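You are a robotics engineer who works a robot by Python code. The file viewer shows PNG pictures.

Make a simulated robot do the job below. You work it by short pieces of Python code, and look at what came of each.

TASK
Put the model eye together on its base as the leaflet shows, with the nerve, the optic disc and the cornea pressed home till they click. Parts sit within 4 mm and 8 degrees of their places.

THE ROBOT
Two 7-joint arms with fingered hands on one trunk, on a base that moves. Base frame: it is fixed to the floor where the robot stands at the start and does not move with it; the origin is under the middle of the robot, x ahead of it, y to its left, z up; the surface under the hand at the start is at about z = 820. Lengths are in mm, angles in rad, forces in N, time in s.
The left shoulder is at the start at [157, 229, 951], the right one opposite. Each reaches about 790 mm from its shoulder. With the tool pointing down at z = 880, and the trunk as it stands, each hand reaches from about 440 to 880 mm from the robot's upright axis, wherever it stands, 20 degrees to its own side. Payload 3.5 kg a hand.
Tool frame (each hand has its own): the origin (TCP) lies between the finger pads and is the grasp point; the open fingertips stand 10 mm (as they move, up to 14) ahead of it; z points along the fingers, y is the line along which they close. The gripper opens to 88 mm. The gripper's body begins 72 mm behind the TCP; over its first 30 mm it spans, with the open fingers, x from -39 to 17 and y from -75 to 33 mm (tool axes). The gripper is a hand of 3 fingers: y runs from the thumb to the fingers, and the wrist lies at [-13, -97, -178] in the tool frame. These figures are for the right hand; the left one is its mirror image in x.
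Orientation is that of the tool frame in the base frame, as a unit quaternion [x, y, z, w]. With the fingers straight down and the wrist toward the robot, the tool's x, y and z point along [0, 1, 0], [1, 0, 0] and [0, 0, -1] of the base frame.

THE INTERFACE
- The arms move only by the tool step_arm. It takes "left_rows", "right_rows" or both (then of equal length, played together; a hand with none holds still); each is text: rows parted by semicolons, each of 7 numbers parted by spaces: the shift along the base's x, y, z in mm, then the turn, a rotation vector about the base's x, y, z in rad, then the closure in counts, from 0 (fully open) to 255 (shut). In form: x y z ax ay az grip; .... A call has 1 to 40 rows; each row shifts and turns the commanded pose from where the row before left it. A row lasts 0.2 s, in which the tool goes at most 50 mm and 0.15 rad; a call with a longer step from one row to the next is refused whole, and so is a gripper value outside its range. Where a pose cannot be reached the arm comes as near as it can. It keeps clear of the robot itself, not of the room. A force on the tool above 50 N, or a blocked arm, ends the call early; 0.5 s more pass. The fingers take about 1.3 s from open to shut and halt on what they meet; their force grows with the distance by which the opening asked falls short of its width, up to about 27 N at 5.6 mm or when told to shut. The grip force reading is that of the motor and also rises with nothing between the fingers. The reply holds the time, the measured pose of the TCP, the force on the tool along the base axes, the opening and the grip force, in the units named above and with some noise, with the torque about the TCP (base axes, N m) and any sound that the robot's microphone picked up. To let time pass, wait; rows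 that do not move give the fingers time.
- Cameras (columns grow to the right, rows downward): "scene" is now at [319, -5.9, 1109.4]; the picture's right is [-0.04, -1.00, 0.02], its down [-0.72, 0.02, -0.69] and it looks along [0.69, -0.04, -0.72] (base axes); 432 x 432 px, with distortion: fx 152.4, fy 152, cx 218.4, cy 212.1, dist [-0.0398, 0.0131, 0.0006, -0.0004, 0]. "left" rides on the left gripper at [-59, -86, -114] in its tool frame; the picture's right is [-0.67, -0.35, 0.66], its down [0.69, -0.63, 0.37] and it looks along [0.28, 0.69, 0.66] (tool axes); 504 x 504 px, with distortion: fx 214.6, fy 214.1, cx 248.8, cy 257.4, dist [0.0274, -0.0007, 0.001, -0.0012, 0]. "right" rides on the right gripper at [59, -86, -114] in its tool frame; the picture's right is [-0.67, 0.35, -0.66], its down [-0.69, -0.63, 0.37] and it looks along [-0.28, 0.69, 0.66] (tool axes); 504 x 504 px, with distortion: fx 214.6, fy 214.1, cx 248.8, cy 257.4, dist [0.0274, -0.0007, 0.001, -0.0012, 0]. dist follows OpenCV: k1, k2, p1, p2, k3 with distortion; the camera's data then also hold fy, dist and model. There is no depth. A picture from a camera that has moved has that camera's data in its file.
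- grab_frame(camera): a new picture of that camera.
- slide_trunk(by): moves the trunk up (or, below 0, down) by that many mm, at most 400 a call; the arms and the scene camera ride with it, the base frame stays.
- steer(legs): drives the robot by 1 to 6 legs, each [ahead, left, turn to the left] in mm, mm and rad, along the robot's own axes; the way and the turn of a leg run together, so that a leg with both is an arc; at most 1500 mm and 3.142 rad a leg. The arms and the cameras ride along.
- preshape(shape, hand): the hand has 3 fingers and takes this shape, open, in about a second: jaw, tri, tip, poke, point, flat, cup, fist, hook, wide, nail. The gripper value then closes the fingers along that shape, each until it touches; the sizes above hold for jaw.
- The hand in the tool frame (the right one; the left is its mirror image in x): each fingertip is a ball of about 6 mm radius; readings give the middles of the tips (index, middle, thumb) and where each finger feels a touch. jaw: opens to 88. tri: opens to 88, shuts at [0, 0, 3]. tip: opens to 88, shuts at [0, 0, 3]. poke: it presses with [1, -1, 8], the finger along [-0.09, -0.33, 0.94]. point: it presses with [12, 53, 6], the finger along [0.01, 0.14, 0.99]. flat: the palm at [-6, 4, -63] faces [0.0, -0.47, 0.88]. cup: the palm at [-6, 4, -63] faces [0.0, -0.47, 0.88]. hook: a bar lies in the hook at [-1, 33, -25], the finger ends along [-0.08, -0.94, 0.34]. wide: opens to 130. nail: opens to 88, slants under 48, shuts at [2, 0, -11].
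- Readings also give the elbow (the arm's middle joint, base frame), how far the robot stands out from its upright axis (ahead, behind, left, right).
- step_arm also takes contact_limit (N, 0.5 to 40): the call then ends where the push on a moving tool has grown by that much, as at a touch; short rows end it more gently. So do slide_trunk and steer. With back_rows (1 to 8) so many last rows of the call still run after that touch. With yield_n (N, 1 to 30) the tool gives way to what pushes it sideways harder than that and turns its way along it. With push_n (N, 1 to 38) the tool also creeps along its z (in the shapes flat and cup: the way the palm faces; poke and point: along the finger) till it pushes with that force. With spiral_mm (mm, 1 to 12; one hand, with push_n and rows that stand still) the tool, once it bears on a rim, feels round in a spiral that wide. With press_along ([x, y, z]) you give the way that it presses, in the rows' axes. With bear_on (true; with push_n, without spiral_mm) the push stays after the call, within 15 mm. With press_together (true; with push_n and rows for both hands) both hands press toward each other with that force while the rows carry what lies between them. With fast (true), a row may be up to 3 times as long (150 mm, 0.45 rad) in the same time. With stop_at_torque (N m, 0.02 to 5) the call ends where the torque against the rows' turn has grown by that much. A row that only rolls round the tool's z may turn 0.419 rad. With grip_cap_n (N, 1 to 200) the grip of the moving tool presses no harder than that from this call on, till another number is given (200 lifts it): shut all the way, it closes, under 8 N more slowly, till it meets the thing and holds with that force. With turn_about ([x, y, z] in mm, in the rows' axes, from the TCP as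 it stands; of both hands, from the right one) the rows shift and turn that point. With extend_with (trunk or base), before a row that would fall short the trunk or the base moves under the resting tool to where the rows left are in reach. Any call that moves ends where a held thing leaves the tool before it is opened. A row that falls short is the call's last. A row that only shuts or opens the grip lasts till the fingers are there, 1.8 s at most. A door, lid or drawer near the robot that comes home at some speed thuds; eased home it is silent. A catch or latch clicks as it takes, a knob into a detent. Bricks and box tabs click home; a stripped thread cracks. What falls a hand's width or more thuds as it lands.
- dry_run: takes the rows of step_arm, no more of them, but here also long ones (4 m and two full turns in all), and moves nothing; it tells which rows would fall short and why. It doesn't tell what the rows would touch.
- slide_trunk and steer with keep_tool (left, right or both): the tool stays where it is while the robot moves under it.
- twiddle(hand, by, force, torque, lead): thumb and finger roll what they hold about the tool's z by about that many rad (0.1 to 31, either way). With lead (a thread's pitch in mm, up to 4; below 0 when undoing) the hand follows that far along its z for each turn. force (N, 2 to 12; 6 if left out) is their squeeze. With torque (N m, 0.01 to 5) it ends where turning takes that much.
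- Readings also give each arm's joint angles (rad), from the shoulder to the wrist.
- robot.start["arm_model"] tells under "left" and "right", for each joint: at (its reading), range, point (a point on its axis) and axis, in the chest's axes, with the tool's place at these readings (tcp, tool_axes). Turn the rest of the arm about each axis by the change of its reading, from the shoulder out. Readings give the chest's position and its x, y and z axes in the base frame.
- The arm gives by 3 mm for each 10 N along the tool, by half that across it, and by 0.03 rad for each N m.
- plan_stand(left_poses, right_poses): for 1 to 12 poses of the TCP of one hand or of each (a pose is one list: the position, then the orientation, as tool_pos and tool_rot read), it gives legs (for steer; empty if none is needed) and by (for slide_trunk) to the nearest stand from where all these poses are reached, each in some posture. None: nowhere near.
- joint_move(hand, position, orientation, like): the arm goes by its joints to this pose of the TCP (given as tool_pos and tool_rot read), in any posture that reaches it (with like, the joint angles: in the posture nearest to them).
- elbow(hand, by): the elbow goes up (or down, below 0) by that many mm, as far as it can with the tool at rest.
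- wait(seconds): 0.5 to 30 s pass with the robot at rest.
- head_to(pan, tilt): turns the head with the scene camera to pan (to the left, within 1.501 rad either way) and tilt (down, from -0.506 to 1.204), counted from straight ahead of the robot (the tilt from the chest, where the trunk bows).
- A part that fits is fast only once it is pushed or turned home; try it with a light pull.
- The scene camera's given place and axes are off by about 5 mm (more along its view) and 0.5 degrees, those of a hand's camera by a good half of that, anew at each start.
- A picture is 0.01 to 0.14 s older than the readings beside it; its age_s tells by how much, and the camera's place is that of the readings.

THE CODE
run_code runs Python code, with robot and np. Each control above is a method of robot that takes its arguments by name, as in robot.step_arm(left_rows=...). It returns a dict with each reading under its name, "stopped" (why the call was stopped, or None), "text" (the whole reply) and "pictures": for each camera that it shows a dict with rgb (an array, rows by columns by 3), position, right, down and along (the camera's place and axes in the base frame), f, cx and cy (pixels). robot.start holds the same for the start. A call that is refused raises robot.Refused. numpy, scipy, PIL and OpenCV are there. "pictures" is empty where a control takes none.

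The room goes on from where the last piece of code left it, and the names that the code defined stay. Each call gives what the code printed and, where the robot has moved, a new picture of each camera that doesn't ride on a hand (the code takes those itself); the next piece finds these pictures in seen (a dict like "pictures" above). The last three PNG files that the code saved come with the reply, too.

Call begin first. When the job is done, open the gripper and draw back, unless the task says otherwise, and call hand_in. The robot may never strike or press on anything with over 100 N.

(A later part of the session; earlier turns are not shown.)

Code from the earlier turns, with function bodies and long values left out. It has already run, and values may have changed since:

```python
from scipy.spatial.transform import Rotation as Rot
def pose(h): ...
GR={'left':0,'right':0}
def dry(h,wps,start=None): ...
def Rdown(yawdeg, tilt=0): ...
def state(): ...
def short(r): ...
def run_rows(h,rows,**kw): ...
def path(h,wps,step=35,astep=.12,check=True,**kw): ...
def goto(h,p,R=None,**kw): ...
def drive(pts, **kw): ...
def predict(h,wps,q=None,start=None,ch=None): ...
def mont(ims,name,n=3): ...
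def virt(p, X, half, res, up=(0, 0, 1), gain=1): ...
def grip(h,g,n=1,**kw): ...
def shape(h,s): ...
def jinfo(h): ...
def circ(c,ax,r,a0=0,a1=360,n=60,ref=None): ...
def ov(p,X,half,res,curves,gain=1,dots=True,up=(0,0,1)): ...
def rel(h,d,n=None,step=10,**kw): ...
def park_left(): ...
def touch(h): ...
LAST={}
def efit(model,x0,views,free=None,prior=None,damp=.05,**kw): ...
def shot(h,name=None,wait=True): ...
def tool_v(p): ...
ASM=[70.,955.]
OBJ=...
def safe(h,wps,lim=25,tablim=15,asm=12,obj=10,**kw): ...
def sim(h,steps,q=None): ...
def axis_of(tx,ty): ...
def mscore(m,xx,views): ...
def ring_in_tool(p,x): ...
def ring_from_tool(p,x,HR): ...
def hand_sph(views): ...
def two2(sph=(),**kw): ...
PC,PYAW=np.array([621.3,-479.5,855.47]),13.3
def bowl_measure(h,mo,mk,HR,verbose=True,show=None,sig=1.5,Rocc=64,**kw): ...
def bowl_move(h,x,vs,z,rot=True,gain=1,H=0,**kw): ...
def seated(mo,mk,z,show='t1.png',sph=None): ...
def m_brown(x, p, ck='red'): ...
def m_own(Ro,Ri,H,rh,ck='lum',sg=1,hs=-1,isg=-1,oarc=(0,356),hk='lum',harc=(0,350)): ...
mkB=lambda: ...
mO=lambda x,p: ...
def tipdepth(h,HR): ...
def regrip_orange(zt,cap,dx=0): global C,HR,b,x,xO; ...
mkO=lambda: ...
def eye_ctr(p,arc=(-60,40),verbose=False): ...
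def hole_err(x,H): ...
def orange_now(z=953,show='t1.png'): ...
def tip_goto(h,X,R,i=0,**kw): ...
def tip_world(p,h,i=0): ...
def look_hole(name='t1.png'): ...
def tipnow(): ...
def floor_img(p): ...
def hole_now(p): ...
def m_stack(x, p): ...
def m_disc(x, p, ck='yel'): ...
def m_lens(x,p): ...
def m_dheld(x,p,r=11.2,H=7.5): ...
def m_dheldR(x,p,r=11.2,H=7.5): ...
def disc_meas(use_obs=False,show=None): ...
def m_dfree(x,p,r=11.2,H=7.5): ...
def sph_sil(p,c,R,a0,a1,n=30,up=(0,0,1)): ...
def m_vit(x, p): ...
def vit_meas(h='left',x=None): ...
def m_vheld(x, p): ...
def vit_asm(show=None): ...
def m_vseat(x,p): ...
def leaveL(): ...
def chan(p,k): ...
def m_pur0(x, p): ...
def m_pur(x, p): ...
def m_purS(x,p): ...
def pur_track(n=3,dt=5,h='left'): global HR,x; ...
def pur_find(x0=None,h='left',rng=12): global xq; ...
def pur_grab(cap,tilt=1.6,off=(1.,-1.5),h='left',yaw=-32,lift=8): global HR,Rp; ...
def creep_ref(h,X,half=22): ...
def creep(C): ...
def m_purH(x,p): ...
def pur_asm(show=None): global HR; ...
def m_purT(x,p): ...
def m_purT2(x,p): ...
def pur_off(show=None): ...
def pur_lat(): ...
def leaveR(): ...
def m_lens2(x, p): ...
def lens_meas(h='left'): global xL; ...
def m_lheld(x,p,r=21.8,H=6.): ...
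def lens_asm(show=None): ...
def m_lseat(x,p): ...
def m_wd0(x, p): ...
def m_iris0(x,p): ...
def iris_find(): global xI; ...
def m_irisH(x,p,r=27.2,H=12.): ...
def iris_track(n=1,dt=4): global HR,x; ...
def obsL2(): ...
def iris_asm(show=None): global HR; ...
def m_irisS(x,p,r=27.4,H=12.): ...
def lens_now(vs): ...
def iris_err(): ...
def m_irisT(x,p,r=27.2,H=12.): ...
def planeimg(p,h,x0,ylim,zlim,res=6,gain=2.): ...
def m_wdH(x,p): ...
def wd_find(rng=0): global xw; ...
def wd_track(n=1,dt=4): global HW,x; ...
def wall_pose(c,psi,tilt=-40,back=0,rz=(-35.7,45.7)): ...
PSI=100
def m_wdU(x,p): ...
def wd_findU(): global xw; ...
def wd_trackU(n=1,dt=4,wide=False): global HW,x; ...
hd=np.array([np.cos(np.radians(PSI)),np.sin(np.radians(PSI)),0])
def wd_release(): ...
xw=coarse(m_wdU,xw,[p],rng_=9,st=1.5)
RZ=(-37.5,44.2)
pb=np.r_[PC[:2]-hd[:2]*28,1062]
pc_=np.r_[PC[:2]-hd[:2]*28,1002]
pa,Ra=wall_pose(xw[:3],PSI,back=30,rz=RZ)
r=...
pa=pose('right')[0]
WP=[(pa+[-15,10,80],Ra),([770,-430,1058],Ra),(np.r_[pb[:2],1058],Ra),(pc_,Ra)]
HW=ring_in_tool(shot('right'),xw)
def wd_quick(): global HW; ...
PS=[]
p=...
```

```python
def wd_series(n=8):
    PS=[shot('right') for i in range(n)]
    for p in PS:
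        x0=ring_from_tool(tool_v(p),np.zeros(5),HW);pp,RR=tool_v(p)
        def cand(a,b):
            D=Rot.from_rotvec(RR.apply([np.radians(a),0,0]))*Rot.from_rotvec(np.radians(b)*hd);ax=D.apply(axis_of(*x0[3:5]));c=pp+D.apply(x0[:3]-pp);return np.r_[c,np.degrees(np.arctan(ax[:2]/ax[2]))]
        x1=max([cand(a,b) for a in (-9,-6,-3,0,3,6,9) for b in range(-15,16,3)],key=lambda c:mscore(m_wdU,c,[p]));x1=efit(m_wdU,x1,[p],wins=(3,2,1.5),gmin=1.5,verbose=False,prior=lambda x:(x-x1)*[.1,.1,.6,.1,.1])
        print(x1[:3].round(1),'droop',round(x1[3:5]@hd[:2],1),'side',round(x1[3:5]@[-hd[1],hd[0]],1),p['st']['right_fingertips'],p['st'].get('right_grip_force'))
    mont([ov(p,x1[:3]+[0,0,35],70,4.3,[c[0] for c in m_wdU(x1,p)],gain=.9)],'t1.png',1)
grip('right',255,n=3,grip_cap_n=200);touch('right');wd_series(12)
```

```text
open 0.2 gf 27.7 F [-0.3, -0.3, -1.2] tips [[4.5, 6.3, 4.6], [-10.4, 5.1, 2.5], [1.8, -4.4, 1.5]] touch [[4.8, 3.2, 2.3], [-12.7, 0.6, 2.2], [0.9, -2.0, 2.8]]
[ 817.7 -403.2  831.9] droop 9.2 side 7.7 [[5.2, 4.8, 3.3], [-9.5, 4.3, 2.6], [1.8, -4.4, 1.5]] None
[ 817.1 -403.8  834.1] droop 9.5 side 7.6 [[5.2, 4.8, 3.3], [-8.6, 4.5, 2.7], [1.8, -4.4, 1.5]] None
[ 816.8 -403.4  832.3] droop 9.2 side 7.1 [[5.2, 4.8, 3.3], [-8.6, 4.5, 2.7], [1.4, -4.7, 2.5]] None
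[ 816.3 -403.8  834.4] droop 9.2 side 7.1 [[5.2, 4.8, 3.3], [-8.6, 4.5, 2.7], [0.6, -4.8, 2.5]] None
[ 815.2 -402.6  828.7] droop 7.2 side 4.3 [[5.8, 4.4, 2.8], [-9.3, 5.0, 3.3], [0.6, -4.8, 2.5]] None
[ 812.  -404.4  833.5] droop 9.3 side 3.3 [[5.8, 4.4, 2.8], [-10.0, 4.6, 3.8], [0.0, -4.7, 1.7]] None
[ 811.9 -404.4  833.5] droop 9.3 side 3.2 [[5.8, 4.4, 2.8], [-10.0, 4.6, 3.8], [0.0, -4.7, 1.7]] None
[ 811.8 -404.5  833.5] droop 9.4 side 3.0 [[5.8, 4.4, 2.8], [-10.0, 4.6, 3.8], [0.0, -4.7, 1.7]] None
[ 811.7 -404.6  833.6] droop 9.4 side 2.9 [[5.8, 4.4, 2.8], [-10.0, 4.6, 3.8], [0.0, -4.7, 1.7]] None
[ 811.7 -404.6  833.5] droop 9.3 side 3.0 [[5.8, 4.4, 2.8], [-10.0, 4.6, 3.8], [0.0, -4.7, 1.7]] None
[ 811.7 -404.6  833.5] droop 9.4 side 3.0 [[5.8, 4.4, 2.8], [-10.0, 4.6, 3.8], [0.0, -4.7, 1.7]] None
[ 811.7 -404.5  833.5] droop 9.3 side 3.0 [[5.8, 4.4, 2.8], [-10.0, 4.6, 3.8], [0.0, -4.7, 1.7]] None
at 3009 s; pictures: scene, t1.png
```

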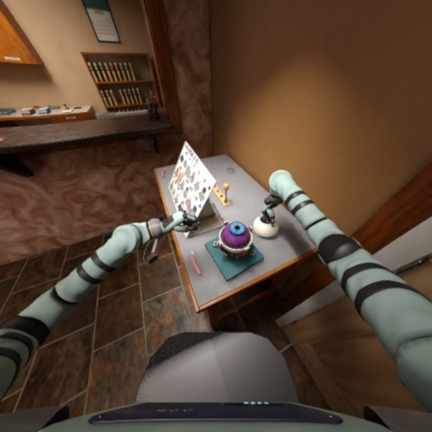

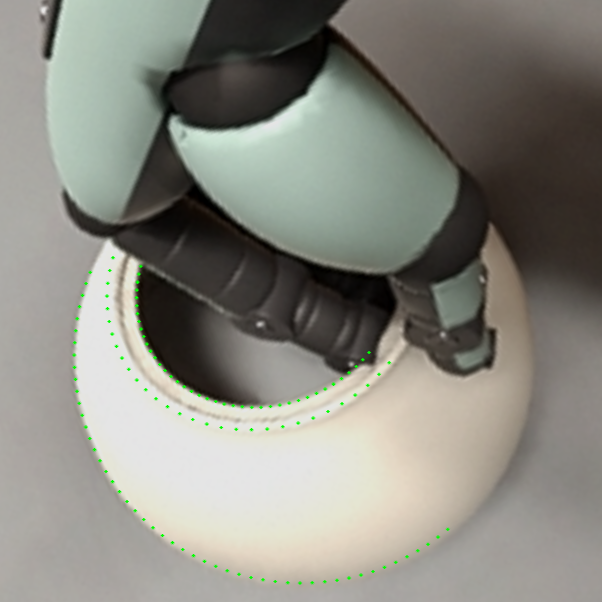

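```python
rel('right',[0,0,10],step=4);p0=pose('right')[0]
path('right',[(p0+[-10,15,2],Ra),(p0+[-10,15,25],Ra),(p0,Ra)],step=15);wd_series(14);touch('right')
```

```text
[ 805.5 -407.1  843.4] droop 10.1 side -2.5 [[4.6, 4.4, 2.8], [-9.9, 5.9, 3.5], [-2.8, -5.3, 2.2]] None
[ 803.2 -407.2  843. ] droop 12.3 side -6.7 [[5.0, 2.5, 3.2], [-9.0, 6.0, 3.5], [-2.8, -5.3, 2.2]] None
[ 799.5 -407.9  843. ] droop 12.0 side -9.7 [[5.0, 2.5, 3.2], [-7.5, 6.6, 3.6], [-2.8, -5.3, 2.2]] None
[ 801.6 -407.5  842.9] droop 12.3 side -8.0 [[5.0, 2.5, 3.2], [-8.3, 5.6, 4.3], [-2.8, -5.3, 2.2]] None
[ 803.  -407.1  843.1] droop 12.0 side -7.0 [[5.0, 2.5, 3.2], [-10.3, 6.1, 3.3], [-2.8, -5.3, 2.2]] None
[ 805.4 -406.4  844.4] droop 8.9 side -2.5 [[5.0, 2.5, 3.2], [-9.6, 5.6, 3.0], [-1.8, -5.8, 2.4]] None
[ 805.5 -406.3  844.2] droop 8.9 side -2.4 [[5.0, 2.5, 3.2], [-9.6, 5.6, 3.0], [-1.8, -5.8, 2.4]] None
[ 806.  -406.1  844.9] droop 8.6 side -1.8 [[5.0, 2.5, 3.2], [-9.6, 5.6, 3.0], [-1.8, -5.8, 2.4]] None
[ 806.2 -402.6  835.8] droop 5.7 side -3.3 [[5.0, 2.5, 3.2], [-9.6, 5.6, 3.0], [-1.8, -5.8, 2.4]] None
[ 806.3 -402.9  836.8] droop 5.8 side -3.1 [[5.0, 2.5, 3.2], [-9.6, 5.6, 3.0], [-1.8, -5.8, 2.4]] None
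[ 809.2 -403.2  842.4] droop 5.0 side -0.2 [[5.0, 2.5, 3.2], [-9.5, 3.8, 2.8], [0.1, -6.0, 1.9]] None
[ 811.3 -403.2  845.9] droop 5.6 side 3.0 [[5.0, 2.5, 3.2], [-9.5, 3.8, 2.8], [1.0, -5.9, 2.2]] None
[ 811.4 -403.3  846.6] droop 5.7 side 3.2 [[5.0, 2.5, 3.2], [-9.5, 3.8, 2.8], [1.0, -5.9, 2.2]] None
[ 811.4 -403.3  846.4] droop 5.7 side 3.1 [[5.0, 2.5, 3.2], [-9.5, 3.8, 2.8], [1.0, -5.9, 2.2]] None
   open 0.2 gf 26.3 F [-0.3, 0.2, -0.5] tips [[5.0, 2.5, 3.2], [-9.5, 3.8, 2.8], [1.0, -5.9, 2.2]] touch [[5.2, 0.8, 2.2], [-10.2, 1.2, 3.4], [-0.2, -2.5, 2.8]]
at 3019 s; pictures: scene, t1.png
```

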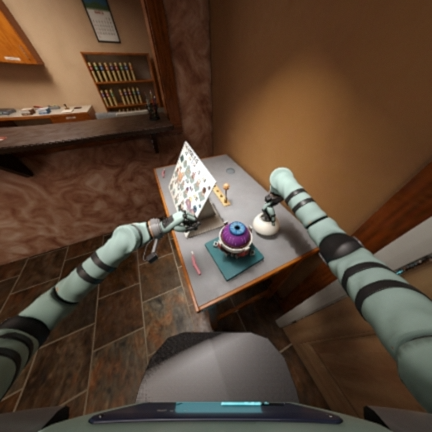

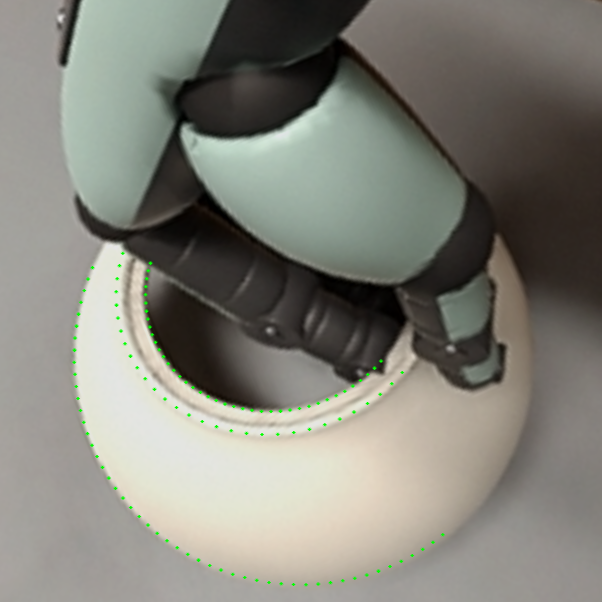

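```python
rel('right',[0,0,8],step=4);grip('right',255,n=4,grip_cap_n=6);touch('right');p0=pose('right')[0]
path('right',[(p0+[-10,15,2],Ra),(p0+[-10,15,20],Ra),(p0,Ra)],step=12);wd_series(16);touch('right')
```

```text
open 0.2 gf 6.4 F [0.2, 0.2, -0.6] tips [[3.4, 5.3, 2.6], [-9.4, 4.3, 2.7], [0.3, -7.0, 1.6]] touch [[5.4, 2.2, 2.4], [-9.8, 0.8, 2.1], [0.2, -2.9, 2.9]]
[ 812.9 -407.2  853.3] droop 9.2 side 5.2 [[3.3, 4.9, 4.8], [-8.5, 4.6, 4.4], [-0.4, -7.9, 3.7]] None
[ 811.6 -407.4  852.8] droop 9.4 side 4.4 [[3.3, 4.9, 4.8], [-8.5, 4.6, 4.4], [-0.4, -7.9, 3.7]] None
[ 811.5 -407.2  852.9] droop 9.2 side 4.5 [[3.3, 4.9, 4.8], [-10.3, 5.3, 4.4], [-0.4, -7.9, 3.7]] None
[ 811.4 -407.1  852.5] droop 9.2 side 4.3 [[3.3, 4.9, 4.8], [-10.3, 5.3, 4.4], [-0.4, -7.9, 3.7]] None
[ 811.5 -407.2  853. ] droop 9.2 side 4.4 [[3.3, 4.9, 4.8], [-10.3, 5.3, 4.4], [-0.4, -7.9, 3.7]] None
[ 811.5 -407.3  853. ] droop 9.3 side 4.4 [[3.3, 4.9, 4.8], [-10.3, 5.3, 4.4], [-0.4, -7.9, 3.7]] None
[ 807.3 -408.7  848.5] droop 9.4 side -1.8 [[3.3, 4.9, 4.8], [-8.9, 7.6, 3.8], [-0.1, -5.3, 3.0]] None
[ 807.2 -408.9  848.3] droop 9.7 side -1.9 [[3.3, 4.9, 4.8], [-8.9, 7.6, 3.8], [-0.6, -5.7, 3.0]] None
[ 807.7 -409.1  850.9] droop 10.8 side -0.2 [[3.3, 4.9, 4.8], [-8.9, 7.6, 3.8], [-0.6, -7.2, 3.3]] None
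[ 808.2 -408.4  850.9] droop 10.2 side 0.1 [[3.3, 4.9, 4.8], [-8.5, 5.5, 5.2], [0.1, -5.9, 3.4]] None
[ 808.3 -408.4  850.4] droop 10.2 side 0.1 [[3.3, 4.9, 4.8], [-8.5, 5.5, 5.2], [0.1, -5.9, 3.4]] None
[ 808.3 -408.5  850.7] droop 10.2 side 0.2 [[3.3, 4.9, 4.8], [-8.5, 5.5, 5.2], [0.1, -5.9, 3.4]] None
[ 808.3 -408.4  850.7] droop 10.2 side 0.1 [[3.3, 4.9, 4.8], [-8.5, 5.5, 5.2], [0.1, -5.9, 3.4]] None
[ 811.1 -407.   852.6] droop 8.9 side 4.1 [[4.8, 5.6, 4.6], [-9.1, 4.8, 4.1], [0.8, -5.2, 3.5]] None
[ 811.4 -407.1  852.9] droop 9.1 side 4.3 [[4.9, 4.1, 3.6], [-9.1, 4.8, 4.1], [0.8, -5.2, 3.5]] None
[ 811.4 -407.   852.9] droop 9.0 side 4.3 [[4.9, 4.1, 3.6], [-9.1, 4.8, 4.1], [0.8, -5.2, 3.5]] None
   open 0.2 gf 5.4 F [-0.1, 1.1, -1.0] tips [[4.9, 4.1, 3.6], [-9.1, 4.8, 4.1], [0.8, -5.2, 3.5]] touch [[5.2, 4.0, -0.9], [-9.1, 1.0, 3.3], [0.6, -2.1, 2.9]]
at 3031 s; pictures: scene, t1.png
```

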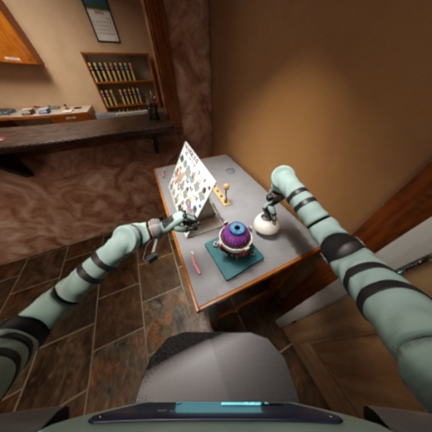

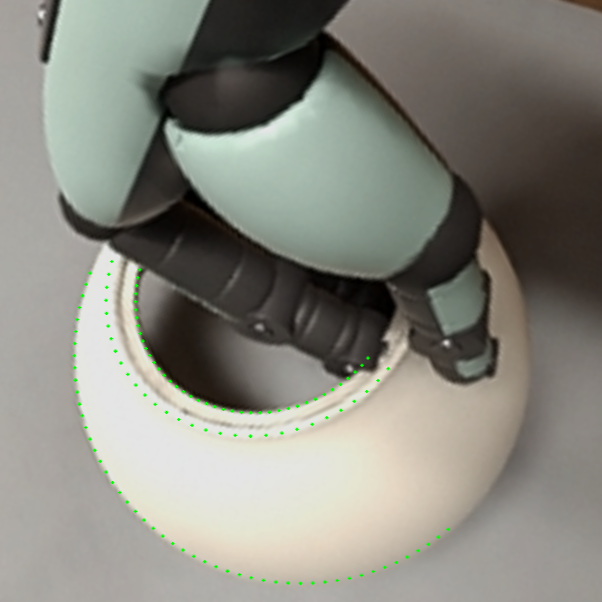

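```python
OBJ.pop('dome');OSK=set();p0=pose('right')[0];dvec=np.array([810,-407.7,852])-p0;print(p0,dvec)
tgt=np.r_[PC[:2]+hd[:2]*.8-dvec[:2],1064]
safe('right',[(p0+[-12,10,60],Ra),([770,-430,1064],Ra),(tgt,Ra)],step=14,asm=5);touch('right');jinfo('right')
def m_wdS(x,p):
    ax=axis_of(x[3],x[4]);c=np.array(x[:3]);v=p['position']-c;v=v-ax*(v@ax)
    return [(circ(c,ax,59.8,-70,70,40,v),'lum',1),(sph_sil(p,c-ax*.2,59.8,100,138,20,up=ax),'lum',1),(sph_sil(p,c-ax*.2,59.8,222,260,20,up=ax),'lum',1)]
def wd_asm(show=None):
    global HW
    c0=ring_from_tool(pose('right'),np.zeros(5),HW)[:3];vs=two2([(c0,63),(np.r_[PC[:2],939],63)],verbose=False);p=vs[1]
    x0=ring_from_tool(tool_v(p),np.zeros(5),HW);pp,RR=tool_v(p)
    def cand(a,b):
        D=Rot.from_rotvec(RR.apply([np.radians(a),0,0]))*Rot.from_rotvec(np.radians(b)*hd);ax=D.apply(axis_of(*x0[3:5]));c=pp+D.apply(x0[:3]-pp);return np.r_[c,np.degrees(np.arctan(ax[:2]/ax[2]))]
    x1=max([cand(a,b) for a in (-6,-3,0,3,6) for b in range(-9,10,2)],key=lambda c:mscore(m_wdU,c,[p])+mscore(m_wdS,c,[vs[0]]))
    x2=efit(lambda x,q:(m_wdU if q['cam']=='right' else m_wdS)(x,q),x1,vs,wins=(5,3,2,1.5),gmin=2,verbose=False);HW=ring_in_tool(p,x2)
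    d=x2[:2]-PC[:2];sd=np.array([-hd[1],hd[0]]);dr=x2[3:5]@hd[:2]
    print('along',(d@hd[:2]).round(1),'side',(d@sd).round(1),'z',x2[2].round(1),'droop',dr.round(1),'roll',(x2[3:5]@sd).round(1),'far rim z',(x2[2]-59.8*np.sin(np.radians(dr))).round(1),'TCP z',pp[2].round(1),'PC',PC[:2].round(1));touch('right')
    lip=circ(np.r_[PC[:2],947.6],[0,0,1],54.5)
    if show: mont([ov(p,x2[:3]+[0,0,20],90,3.6,[c[0] for c in m_wdU(x2,p)],gain=.9),ov(vs[0],(x2[:3]+np.r_[PC[:2],985])/2,90,3.6,[c[0] for c in m_wdS(x2,vs[0])]+[lip],gain=1.1)],show,2)
    return x2,vs
x,vs=wd_asm('t1.png')
```

```text
[ 811.3 -437.   903.3] [ -1.3  29.3 -51.3]
   open 0.2 gf 5.3 F [0.1, -0.4, -0.6] tips [[5.9, 4.0, 3.2], [-9.0, 5.6, 3.8], [0.1, -6.7, 2.9]] touch [[5.5, 3.1, -0.3], [-10.3, 1.9, 3.8], [0.4, -2.3, 3.6]]
right pos [625.3, -504.7, 1064.0] q [1.497, 0.681, -1.0, 1.616, 2.431, -2.327, 1.62] elb [835.1, -655.8, 1200.6] {'leaf': 96, 'wall': 48, 'tab': 229, 'counter': 870, 'asm': 33, 'obj': 277}
along -0.2 side -4.7 z 1014.6 droop 11.6 roll 4.5 far rim z 1002.6 TCP z 1063.5 PC [ 623.5 -477.4]
   open 0.2 gf 6.2 F [0.7, -0.4, -0.3] tips [[5.9, 4.0, 3.2], [-9.0, 5.6, 3.8], [0.1, -6.7, 2.9]] touch [[5.6, 3.2, -1.5], [-10.8, 2.5, 2.9], [-0.3, -2.2, 4.0]]
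at 3038 s; pictures: scene, t1.png
```

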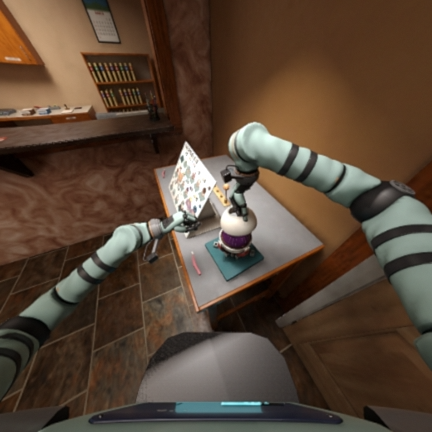

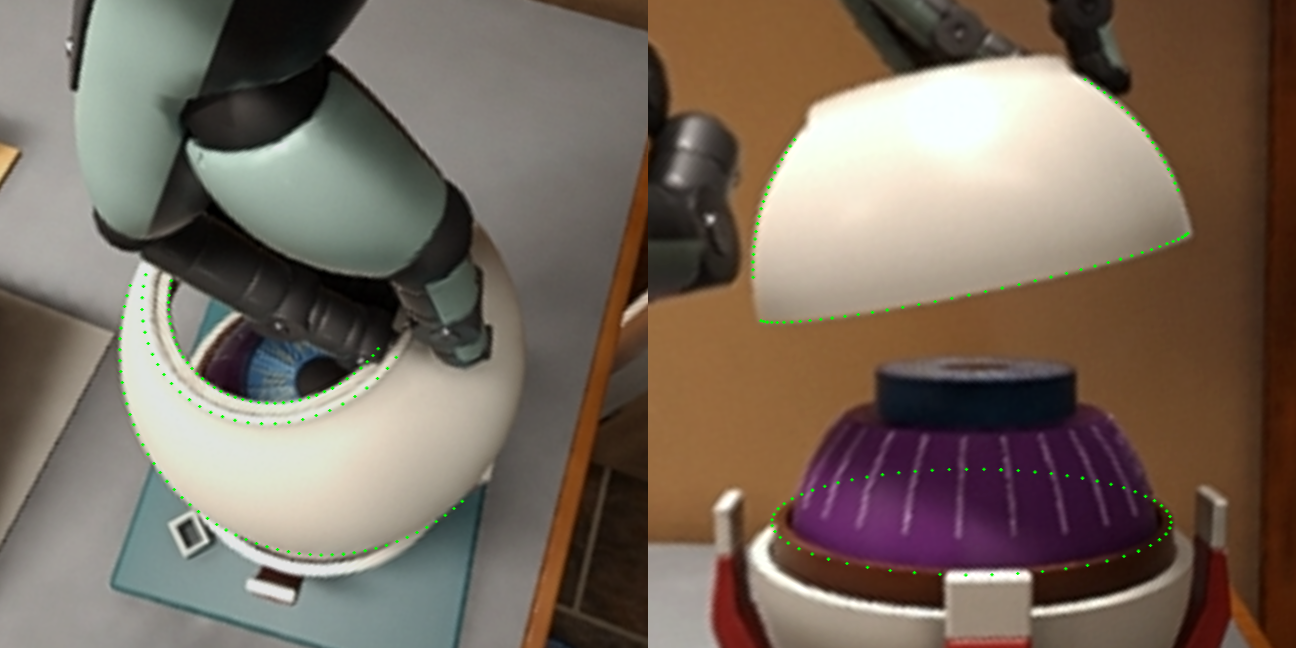

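```python
sd=np.array([-hd[1],hd[0],0])
def wd_step(x,zfar,gain=.8,al=1.6,roll=0,**kw):
    d=x[:2]-PC[:2];dr=x[3:5]@hd[:2];zf=x[2]-59.8*np.sin(np.radians(dr));p,R=pose('right')
    dR=Rot.from_rotvec(hd*np.radians(roll));c=x[:3];tgt=c+gain*((al-d@hd[:2])*hd-(d@sd[:2])*sd)+[0,0,zfar-zf]
    return goto('right',tgt+dR.apply(p-c),dR*R,check=False,**kw)
print(Rot.from_rotvec(hd*.05).apply([0,0,1])@sd)
r=wd_step(x,985,roll=2.5,step=4,astep=.02,contact_limit=2);x,vs=wd_asm()
r=wd_step(x,962,gain=.6,step=3,contact_limit=1.5);x,vs=wd_asm();x,vs=wd_asm('t1.png')
```

```text
-0.049979169270678324
along -1.3 side -5.4 z 996.8 droop 14.5 roll 6.1 far rim z 981.8 TCP z 1047.1 PC [ 623.3 -477.7]
   open 0.2 gf 6.2 F [-0.4, -0.1, -1.3] tips [[5.0, 4.4, 3.7], [-10.5, 5.6, 4.6], [-0.7, -5.5, 2.1]] touch [[6.7, 5.4, -1.1], [-9.2, 1.5, 1.7], [-0.8, -1.8, 2.8]]
along 1.2 side -1.2 z 976.8 droop 14.7 roll 5.6 far rim z 961.6 TCP z 1027.9 PC [ 623.1 -477.6]
   open 0.2 gf 5.8 F [0.1, -0.2, -0.4] tips [[5.0, 4.4, 3.7], [-10.5, 5.6, 4.6], [-0.7, -5.5, 2.1]] touch [[6.0, 5.3, -1.8], [-10.3, 1.2, 2.2], [-1.6, -2.5, 2.4]]
along 1.8 side -1.1 z 977.2 droop 14.1 roll 6.9 far rim z 962.6 TCP z 1028.1 PC [ 623.  -477.6]
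   open 0.2 gf 5.9 F [-0.8, -0.2, -0.3] tips [[5.0, 4.4, 3.7], [-10.3, 5.3, 3.0], [-0.7, -5.5, 2.1]] touch [[6.2, 4.6, -2.5], [-8.6, 0.6, 2.2], [-0.7, -2.4, 3.3]]
at 3043 s; pictures: scene, t1.png
```

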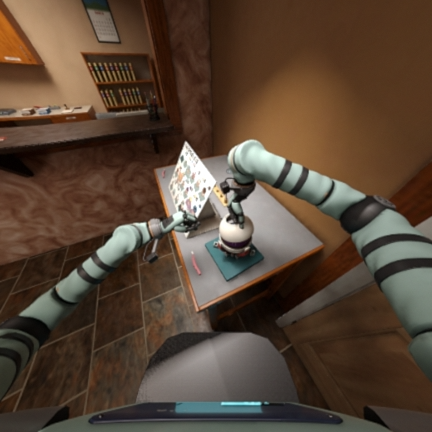

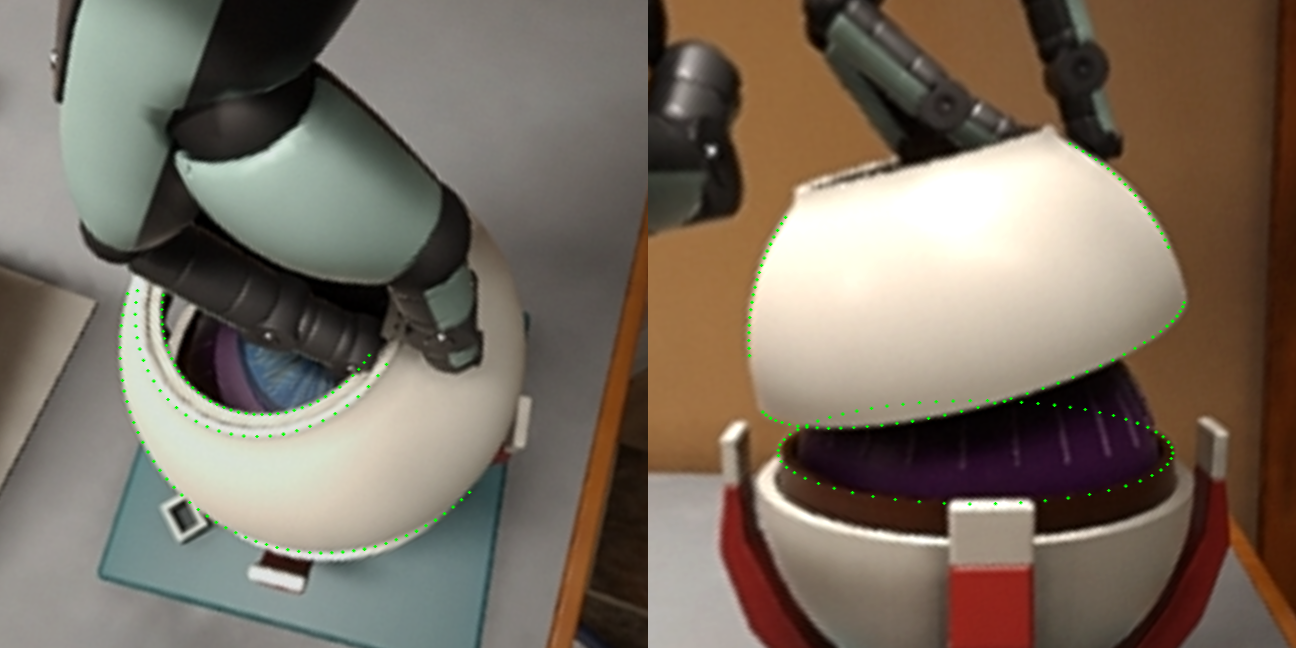

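```python
def wd_step(x,zlow,gain=.8,roll=0,pitch=0,**kw):
    p,R=pose('right');dR=Rot.from_rotvec(hd*np.radians(roll)-sd*np.radians(pitch));ax=dR.apply(axis_of(*x[3:5]));s=np.hypot(*ax[:2]);u_=ax[:2]/s
    want=PC[:2]+u_*(59.8*(1-ax[2])+.2);c=x[:3];tgt=np.r_[c[:2]+gain*(want-c[:2]),zlow+59.8*s];pn=tgt+dR.apply(p-c)
    if pn[2]<1003: pn[2]=1003
    print('   err',(want-c[:2]).round(1),'low now',(c[2]-59.8*np.hypot(*axis_of(*x[3:5])[:2])).round(1),'TCP ->',pn.round(1))
    return goto('right',pn,dR*R,check=False,**kw)
r=wd_step(x,959,roll=4.5,pitch=2.5,step=2,astep=.02,contact_limit=1.5);x,vs=wd_asm()
r=wd_step(x,956,gain=.6,step=2,contact_limit=1.2);x,vs=wd_asm('t1.png')
```

```text
err [-1.3 -0.6] low now 961.2 TCP -> [ 622.7 -504.8 1021.1]
along 1.2 side -1.2 z 971.3 droop 11.4 roll 2.8 far rim z 959.5 TCP z 1021.3 PC [ 623.1 -477.4]
   open 0.2 gf 5.9 F [0.1, 0.0, -0.6] tips [[5.0, 4.4, 3.7], [-10.3, 5.3, 3.0], [-0.7, -5.5, 2.1]] touch [[6.0, 4.7, -1.6], [-8.4, 1.2, 2.7], [-1.1, -2.3, 3.3]]
   err [-1.6 -0.1] low now 959.2 TCP -> [ 621.4 -505.9 1018.3]
along 1.9 side 1.0 z 968.3 droop 10.4 roll 2.0 far rim z 957.5 TCP z 1017.6 PC [ 623.2 -477.4]
   open 0.2 gf 5.6 F [-0.5, -0.4, -1.4] tips [[4.6, 4.5, 2.5], [-10.3, 5.3, 3.0], [-0.2, -6.8, 1.4]] touch [[6.5, 4.2, -1.6], [-9.4, 1.1, 1.9], [-0.2, -2.4, 3.2]]
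at 3046 s; pictures: scene, t1.png
```

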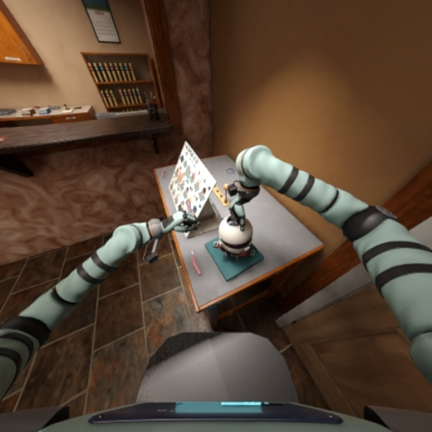

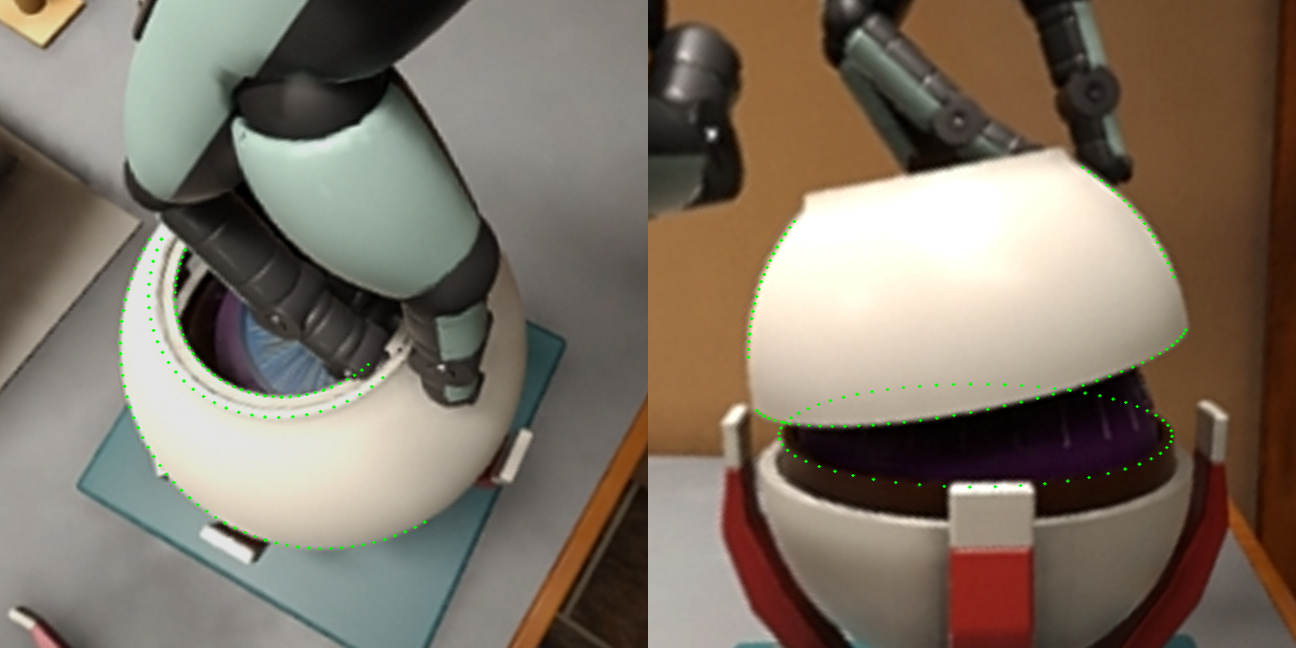

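```python
r=wd_step(x,950,gain=.6,step=1.5,contact_limit=1.2);x,vs=wd_asm()
if not r['stopped']: r=wd_step(x,940,gain=.6,step=1.2,contact_limit=1.2)
x,vs=wd_asm('t1.png')
```

```text
err [ 0.9 -0.6] low now 957.4 TCP -> [ 621.7 -505.  1010.4]
along 1.8 side 1.0 z 961.3 droop 10.0 roll 1.9 far rim z 950.9 TCP z 1010.1 PC [ 622.9 -477.5]
   open 0.2 gf 5.7 F [-0.5, 0.2, -0.3] tips [[4.6, 4.5, 2.5], [-10.3, 5.3, 3.0], [0.7, -6.2, 2.6]] touch [[5.8, 3.7, -0.6], [-8.8, 1.3, 2.3], [-0.2, -2.4, 2.3]]
   err [ 0.9 -0.5] low now 950.8 TCP -> [ 622.6 -504.8 1003. ]
along 1.4 side 0.4 z 954.2 droop 9.9 roll 1.8 far rim z 943.9 TCP z 1003.9 PC [ 623.6 -477.7]
   open 0.2 gf 6.4 F [0.6, 0.7, -0.3] tips [[4.6, 4.5, 2.5], [-10.3, 5.3, 3.0], [0.7, -6.2, 2.6]] touch [[6.1, 3.9, -1.6], [-8.9, 0.7, 2.3], [0.7, -2.9, 3.1]]
at 3050 s; pictures: scene, t1.png
```

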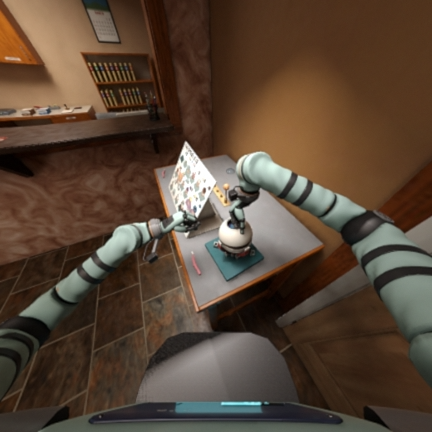

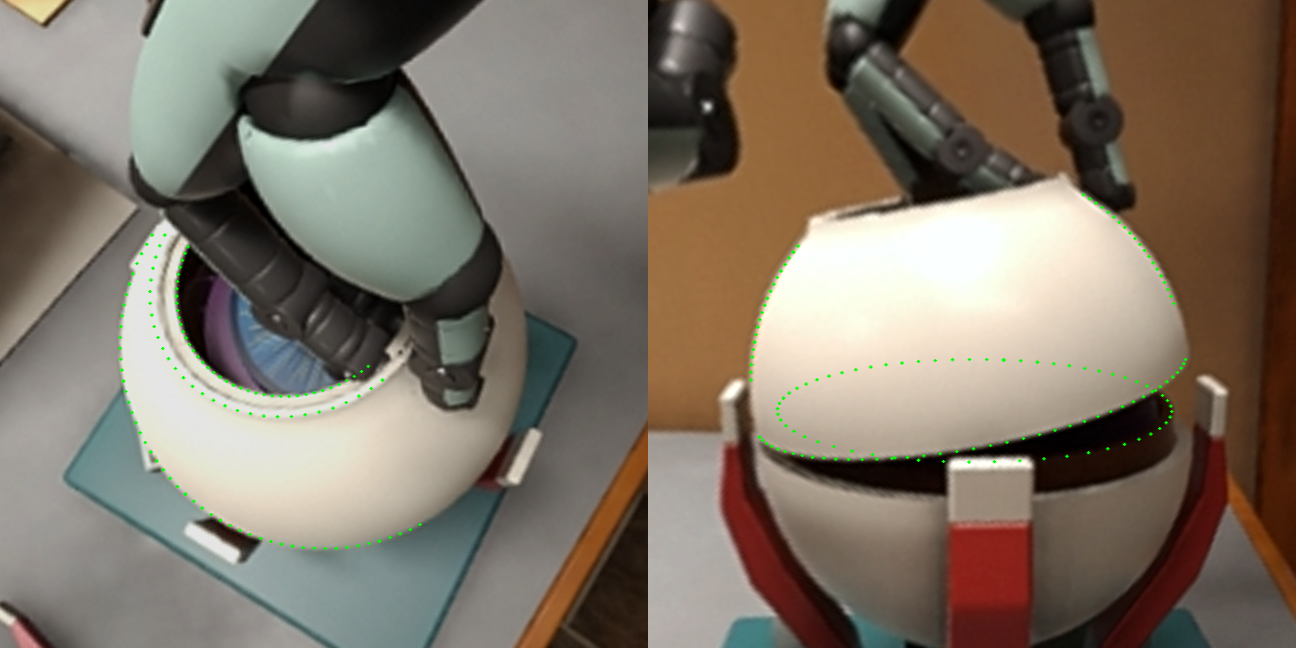

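```python
G=[250,246,242,238,234,230,226,222,218,214,209,204,200];rows=[[*(hd*.25)[:2],.55,0,0,0,g] for g in G];GR['right']=200
r=run_rows('right',rows+[[0,0,0,0,0,0,200]]);print(r['stopped'],r.get('heard'));state();touch('right');print(pose('right')[0])
vs=two2([(np.r_[PC[:2],939],63)],verbose=False)
mont([virt(vs[1],np.r_[PC[:2],975],90,3.6,gain=.9)[0],virt(vs[0],np.r_[PC[:2],965],90,3.6,gain=1.1)[0]],'t1.png',2)
```

```text
None None
   open 18.8 gf 0.0 F [0.1, 0.1, -1.4] tips [[4.8, 15.5, 4.1], [-9.4, 16.0, 2.9], [1.2, -16.2, 1.8]] touch [[7.0, 14.3, -1.3], None, None]
[ 622.8 -503.7 1011.1]
at 3055 s; pictures: scene, t1.png
```

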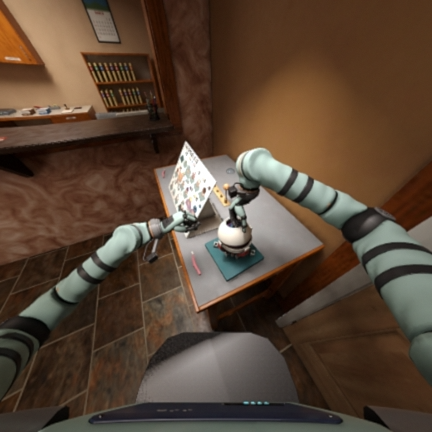

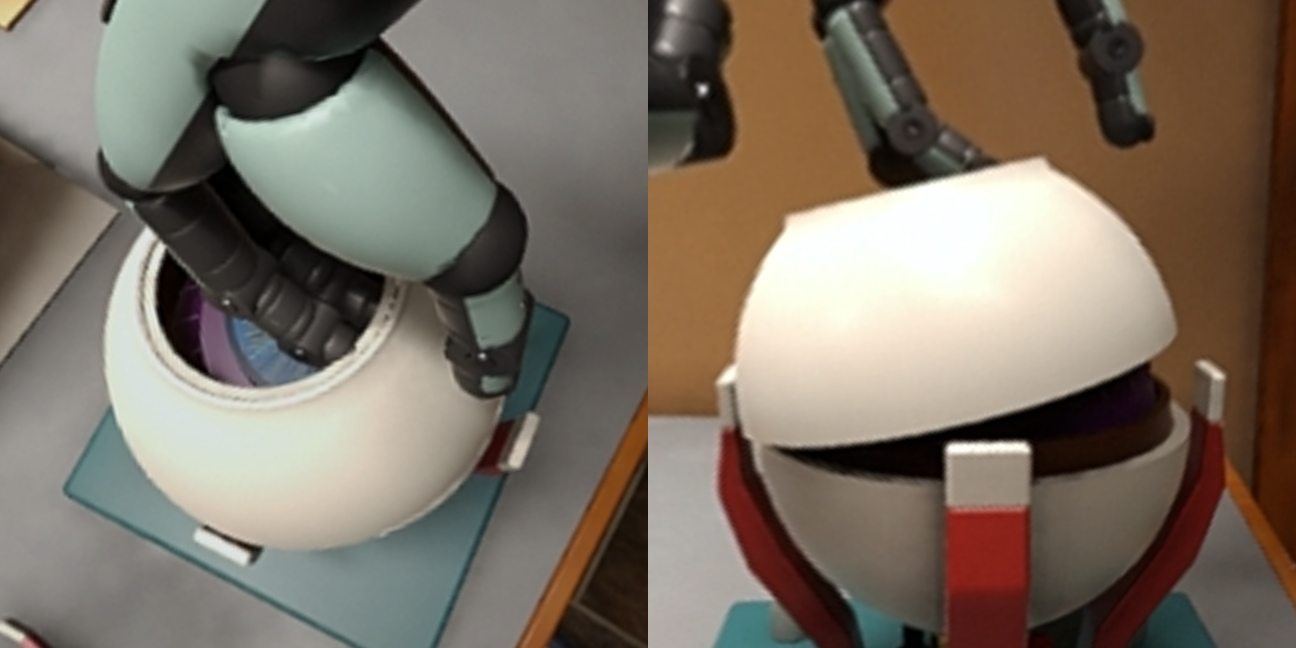

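```python
x,vs=wd_asm();ims=[]
def low_pt(p,R,ty):
    P=[([5,ty,3.5],5.5),([-9,ty,3.5],5.5),([-9,ty+11.5,-4],5.7),([5,ty+7,5],.5),([-9,ty+7,5],.5),([-9,ty+1.5,10],.5),([5,ty+1.5,10],.5)]
    return min((p+R.apply(a))[2]-r_ for a,r_ in P)
for k in range(4):
    p,R=pose('right');piv=p+R.apply([0,15.7,3.5]);dR=Rot.from_rotvec(-sd*np.radians(7)-hd*np.radians(1.5))
    pn=piv+dR.apply(p-piv);Rn=dR*R;dz=max(990.3-low_pt(pn,Rn,15.7),-1.5);pn[2]+=dz
    r=goto('right',pn,Rn,check=False,step=1,astep=.02,contact_limit=2);state();print(k,'dz',round(dz,1),'low',low_pt(*pose('right'),15.7).round(1),r.get('heard'),end=' ');touch('right')
    ims.append(virt(shot('left'),np.r_[PC[:2],970],80,3,gain=1.1)[0])
    if not LAST.get('right_touch') or r['stopped']: break
mont(ims,'t1.png',len(ims))
```

```text
along 3.6 side 3.2 z 954.6 droop 11.4 roll -9.1 far rim z 942.8 TCP z 1011.8 PC [ 623.  -477.3]
   open 20.3 gf 0.1 F [0.5, -0.2, -1.0] tips [[4.7, 14.6, 3.6], [-9.4, 16.0, 2.9], [1.2, -16.2, 1.8]] touch [[6.2, 14.2, -1.2], None, None]
0 dz -0.9 low 990.9 None    open 19.9 gf 0.1 F [-0.1, 0.0, -0.4] tips [[4.8, 16.4, 3.4], [-8.5, 15.5, 2.9], [1.2, -16.2, 1.8]] touch [None, [-8.9, 11.8, -1.0], None]
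1 dz -0.6 low 990.8 None    open 19.4 gf 0.0 F [-0.4, -0.1, -1.3] tips [[5.2, 15.0, 3.1], [-8.5, 15.5, 2.9], [1.2, -16.2, 1.8]] touch [None, [-10.3, 13.1, -0.9], None]
2 dz -0.6 low 989.5 None    open 19.4 gf 0.0 F [-0.2, -0.7, -0.6] tips [[5.2, 15.0, 3.1], [-8.5, 15.5, 2.9], [1.2, -16.2, 1.8]] touch [None, [-9.8, 12.3, -1.5], None]
3 dz 0.5 low 989.9 None    open 19.4 gf 0.0 F [0.4, 0.1, 0.3] tips [[5.2, 15.0, 3.1], [-9.4, 16.5, 2.9], [1.2, -16.2, 1.8]] touch None
at 3067 s; pictures: scene, t1.png
```

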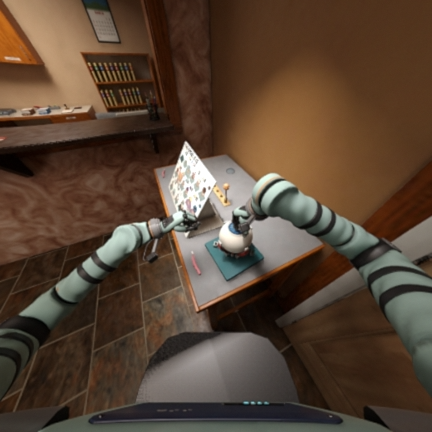

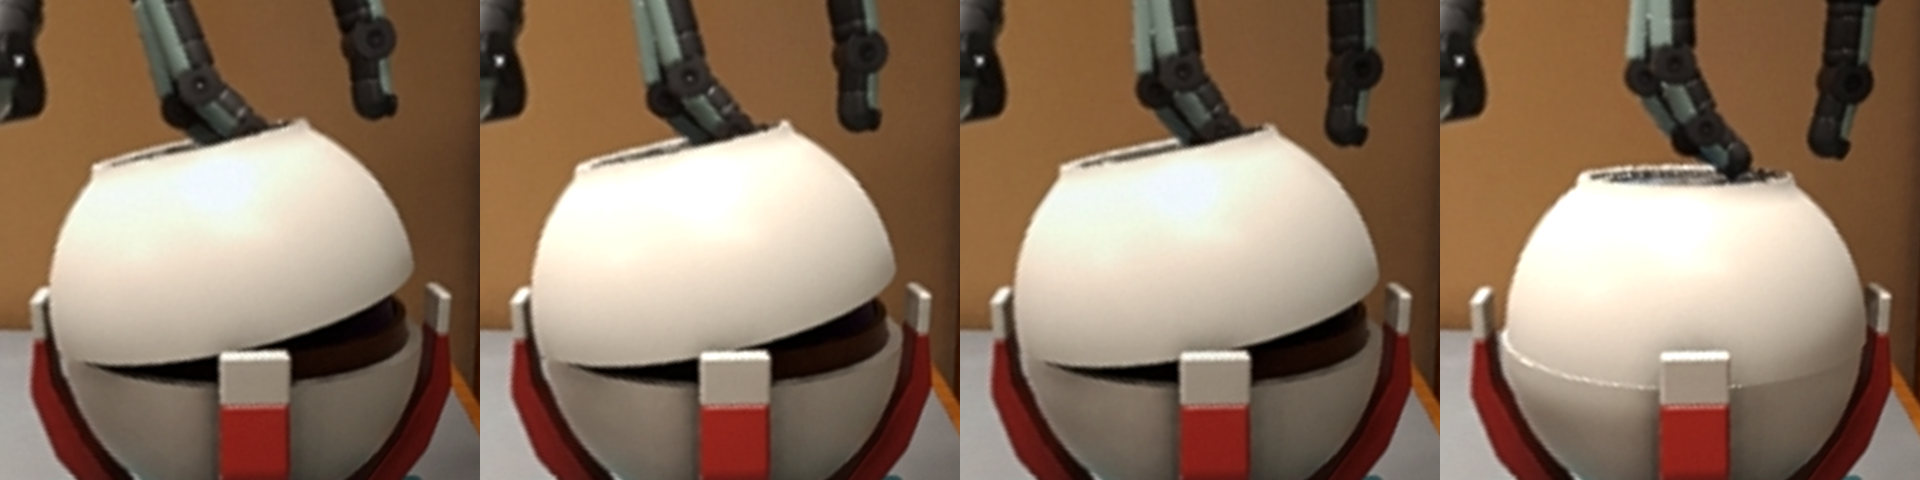

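```python
r=rel('right',[0,0,25],step=4,contact_limit=2);ASM[1]=992.;shape('right','fist');V3=[]
for yw in (100,135,70):
    safe('right',[(np.r_[PC[:2],1025],Rdown(yw))],asm=3);vs=two2([(np.r_[PC[:2],939],63)],verbose=False);V3.append(vs[1])
def m_wdT(x,p):
    ax=axis_of(x[3],x[4]);c=np.array(x[:3]);v=p['position']-c;v=v-ax*(v@ax)
    if p['cam']=='right': return [(circ(c+ax*48,ax,29.05,60,300,50,v),'lum',-1),(circ(c,ax,59.8,-50,50,24,v),'lum',0),(sph_sil(p,c-ax*.2,59.8,75,115,14),'lum',0),(sph_sil(p,c-ax*.2,59.8,245,285,14),'lum',0)]
    return m_wdS(x,p)[1:]+[(circ(c+ax*51.3,ax,34.5,130,230,20,v),'lum',1)]
x=efit(m_wdT,np.r_[PC[:2]+[0,-1],939,0,0],V3+[vs[0]],wins=(4,2,1.5),gmin=1.5);print('dome',(x[:3]-np.r_[PC[:2],0]).round(1),x[3:].round(1));WD=x.copy()
xi=efit(m_irisT,np.r_[PC[:2]+[.5,-1],976,0,0],V3,wins=(4,2,1.5),gmin=2);print('iris',(xi[:3]-np.r_[PC[:2],0]).round(1),xi[3:].round(1))
mont([ov(p,np.r_[PC[:2],965],75,4,[c[0] for c in m_wdT(x,p)+(m_irisT(xi,p) if p['cam']=='right' else [])],gain=.9) for p in V3[:2]+[vs[0]]],'t1.png',3)
```

```text
fit [ 623.85 -478.39  940.48   -0.43   -0.02] n 360 med 0.3 sd [0.09 0.08 0.1  0.17 0.17]
dome [  0.5  -1.3 940.5] [-0.4 -0. ]
fit [ 622.86 -477.38  975.54   -1.32   -2.99] n 196 med 0.24 sd [0.11 0.19 0.24 0.49 0.4 ]
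iris [ -0.5  -0.3 975.5] [-1.3 -3. ]
at 3077 s; pictures: scene, t1.png
```

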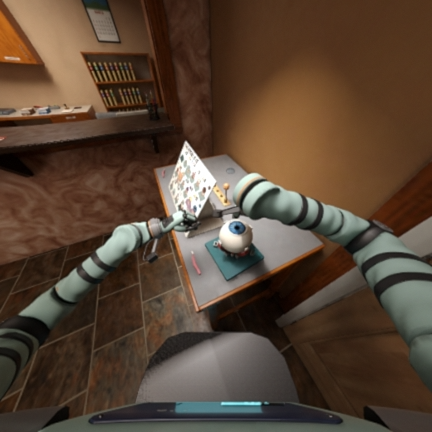

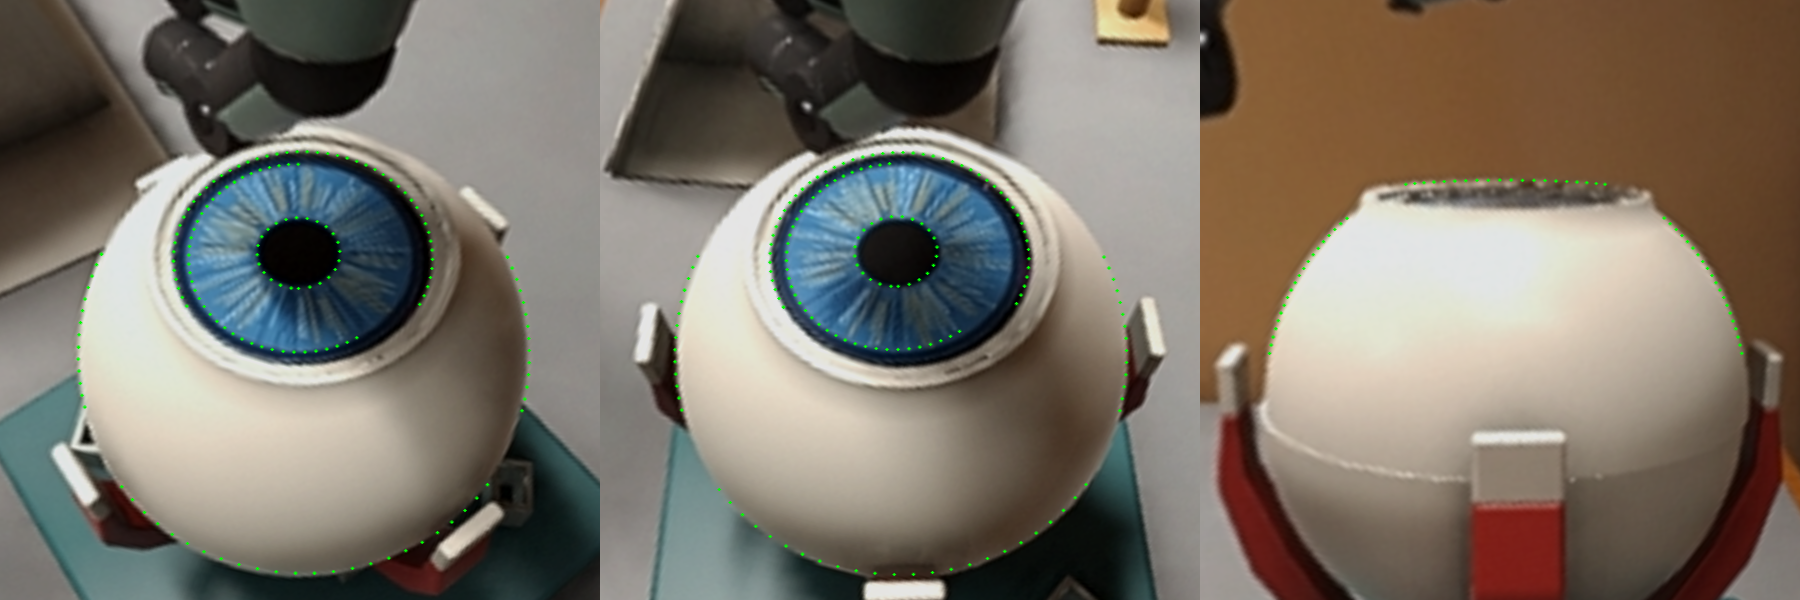

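```python
safe('left',[(pose('left')[0]+[-10,-5,70],pose('left')[1]),(np.array([480,-420,1170.]),Rdown(30,15))]);park_left()
stepsB=[('h',[660,-460,1060],Rdown(85,5)),('h',[750,-340,1055],Rdown(95,5)),('b',400,-925,67),('e',-20),('r',330,-930,55),('r',285,-865,50),('h',[740,-640,1130],Rdown(90,15))]
q=sim('right',stepsB)
```

```text
h [ 423. -898.   73. 1192.] [ 660. -460. 1060.] {'leaf': 93, 'wall': 16, 'tab': 206, 'asm': 39, 'obj': 234} err 0.0 [ 1.03  0.7  -0.59  2.1   1.45 -2.14  1.65] elb [ 865. -717. 1084.]
h [ 423. -898.   73. 1192.] [ 750. -340. 1055.] {'leaf': 89, 'wall': 19, 'tab': 200, 'asm': 53, 'obj': 142} err 0.0 [ 1.09  0.61 -0.42  1.46  1.31 -1.67  0.77] elb [ 846. -695. 1092.]
b [ 400. -925.   67. 1192.] [ 750. -340. 1055.] {'leaf': 133, 'wall': 44, 'tab': 217, 'asm': 96, 'obj': 142} err 0.0 [ 1.27  0.44 -0.46  1.09  1.26 -1.51  0.52] elb [ 795. -718. 1121.]
e [ 400. -925.   67. 1192.] [ 750. -340. 1055.] {'leaf': 133, 'wall': 108, 'tab': 223, 'asm': 96, 'obj': 142} err 0 [ 1.23  0.32 -0.23  1.09  1.12 -1.63  0.46] elb [ 770. -711. 1102.]
r [ 330. -930.   55. 1192.] [ 794. -431. 1055.] {'leaf': 142, 'wall': 106, 'tab': 223, 'asm': 95, 'obj': 154} err 0 [ 1.23  0.32 -0.23  1.09  1.12 -1.63  0.46] elb [ 737. -797. 1102.]
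r [ 285. -865.   50. 1192.] [ 791. -408. 1055.] {'leaf': 181, 'wall': 119, 'tab': 223, 'asm': 97, 'obj': 212} err 0 [ 1.23  0.32 -0.23  1.09  1.12 -1.63  0.46] elb [ 702. -768. 1102.]
h [ 285. -865.   50. 1192.] [ 740. -640. 1130.] {'leaf': 191, 'wall': 112, 'tab': 158, 'asm': 99, 'obj': 251} err 0.001 [ 0.75  0.71  0.11  2.14  1.85 -2.08  0.81] elb [ 756. -939. 1038.]
at 3081 s; pictures: scene
```

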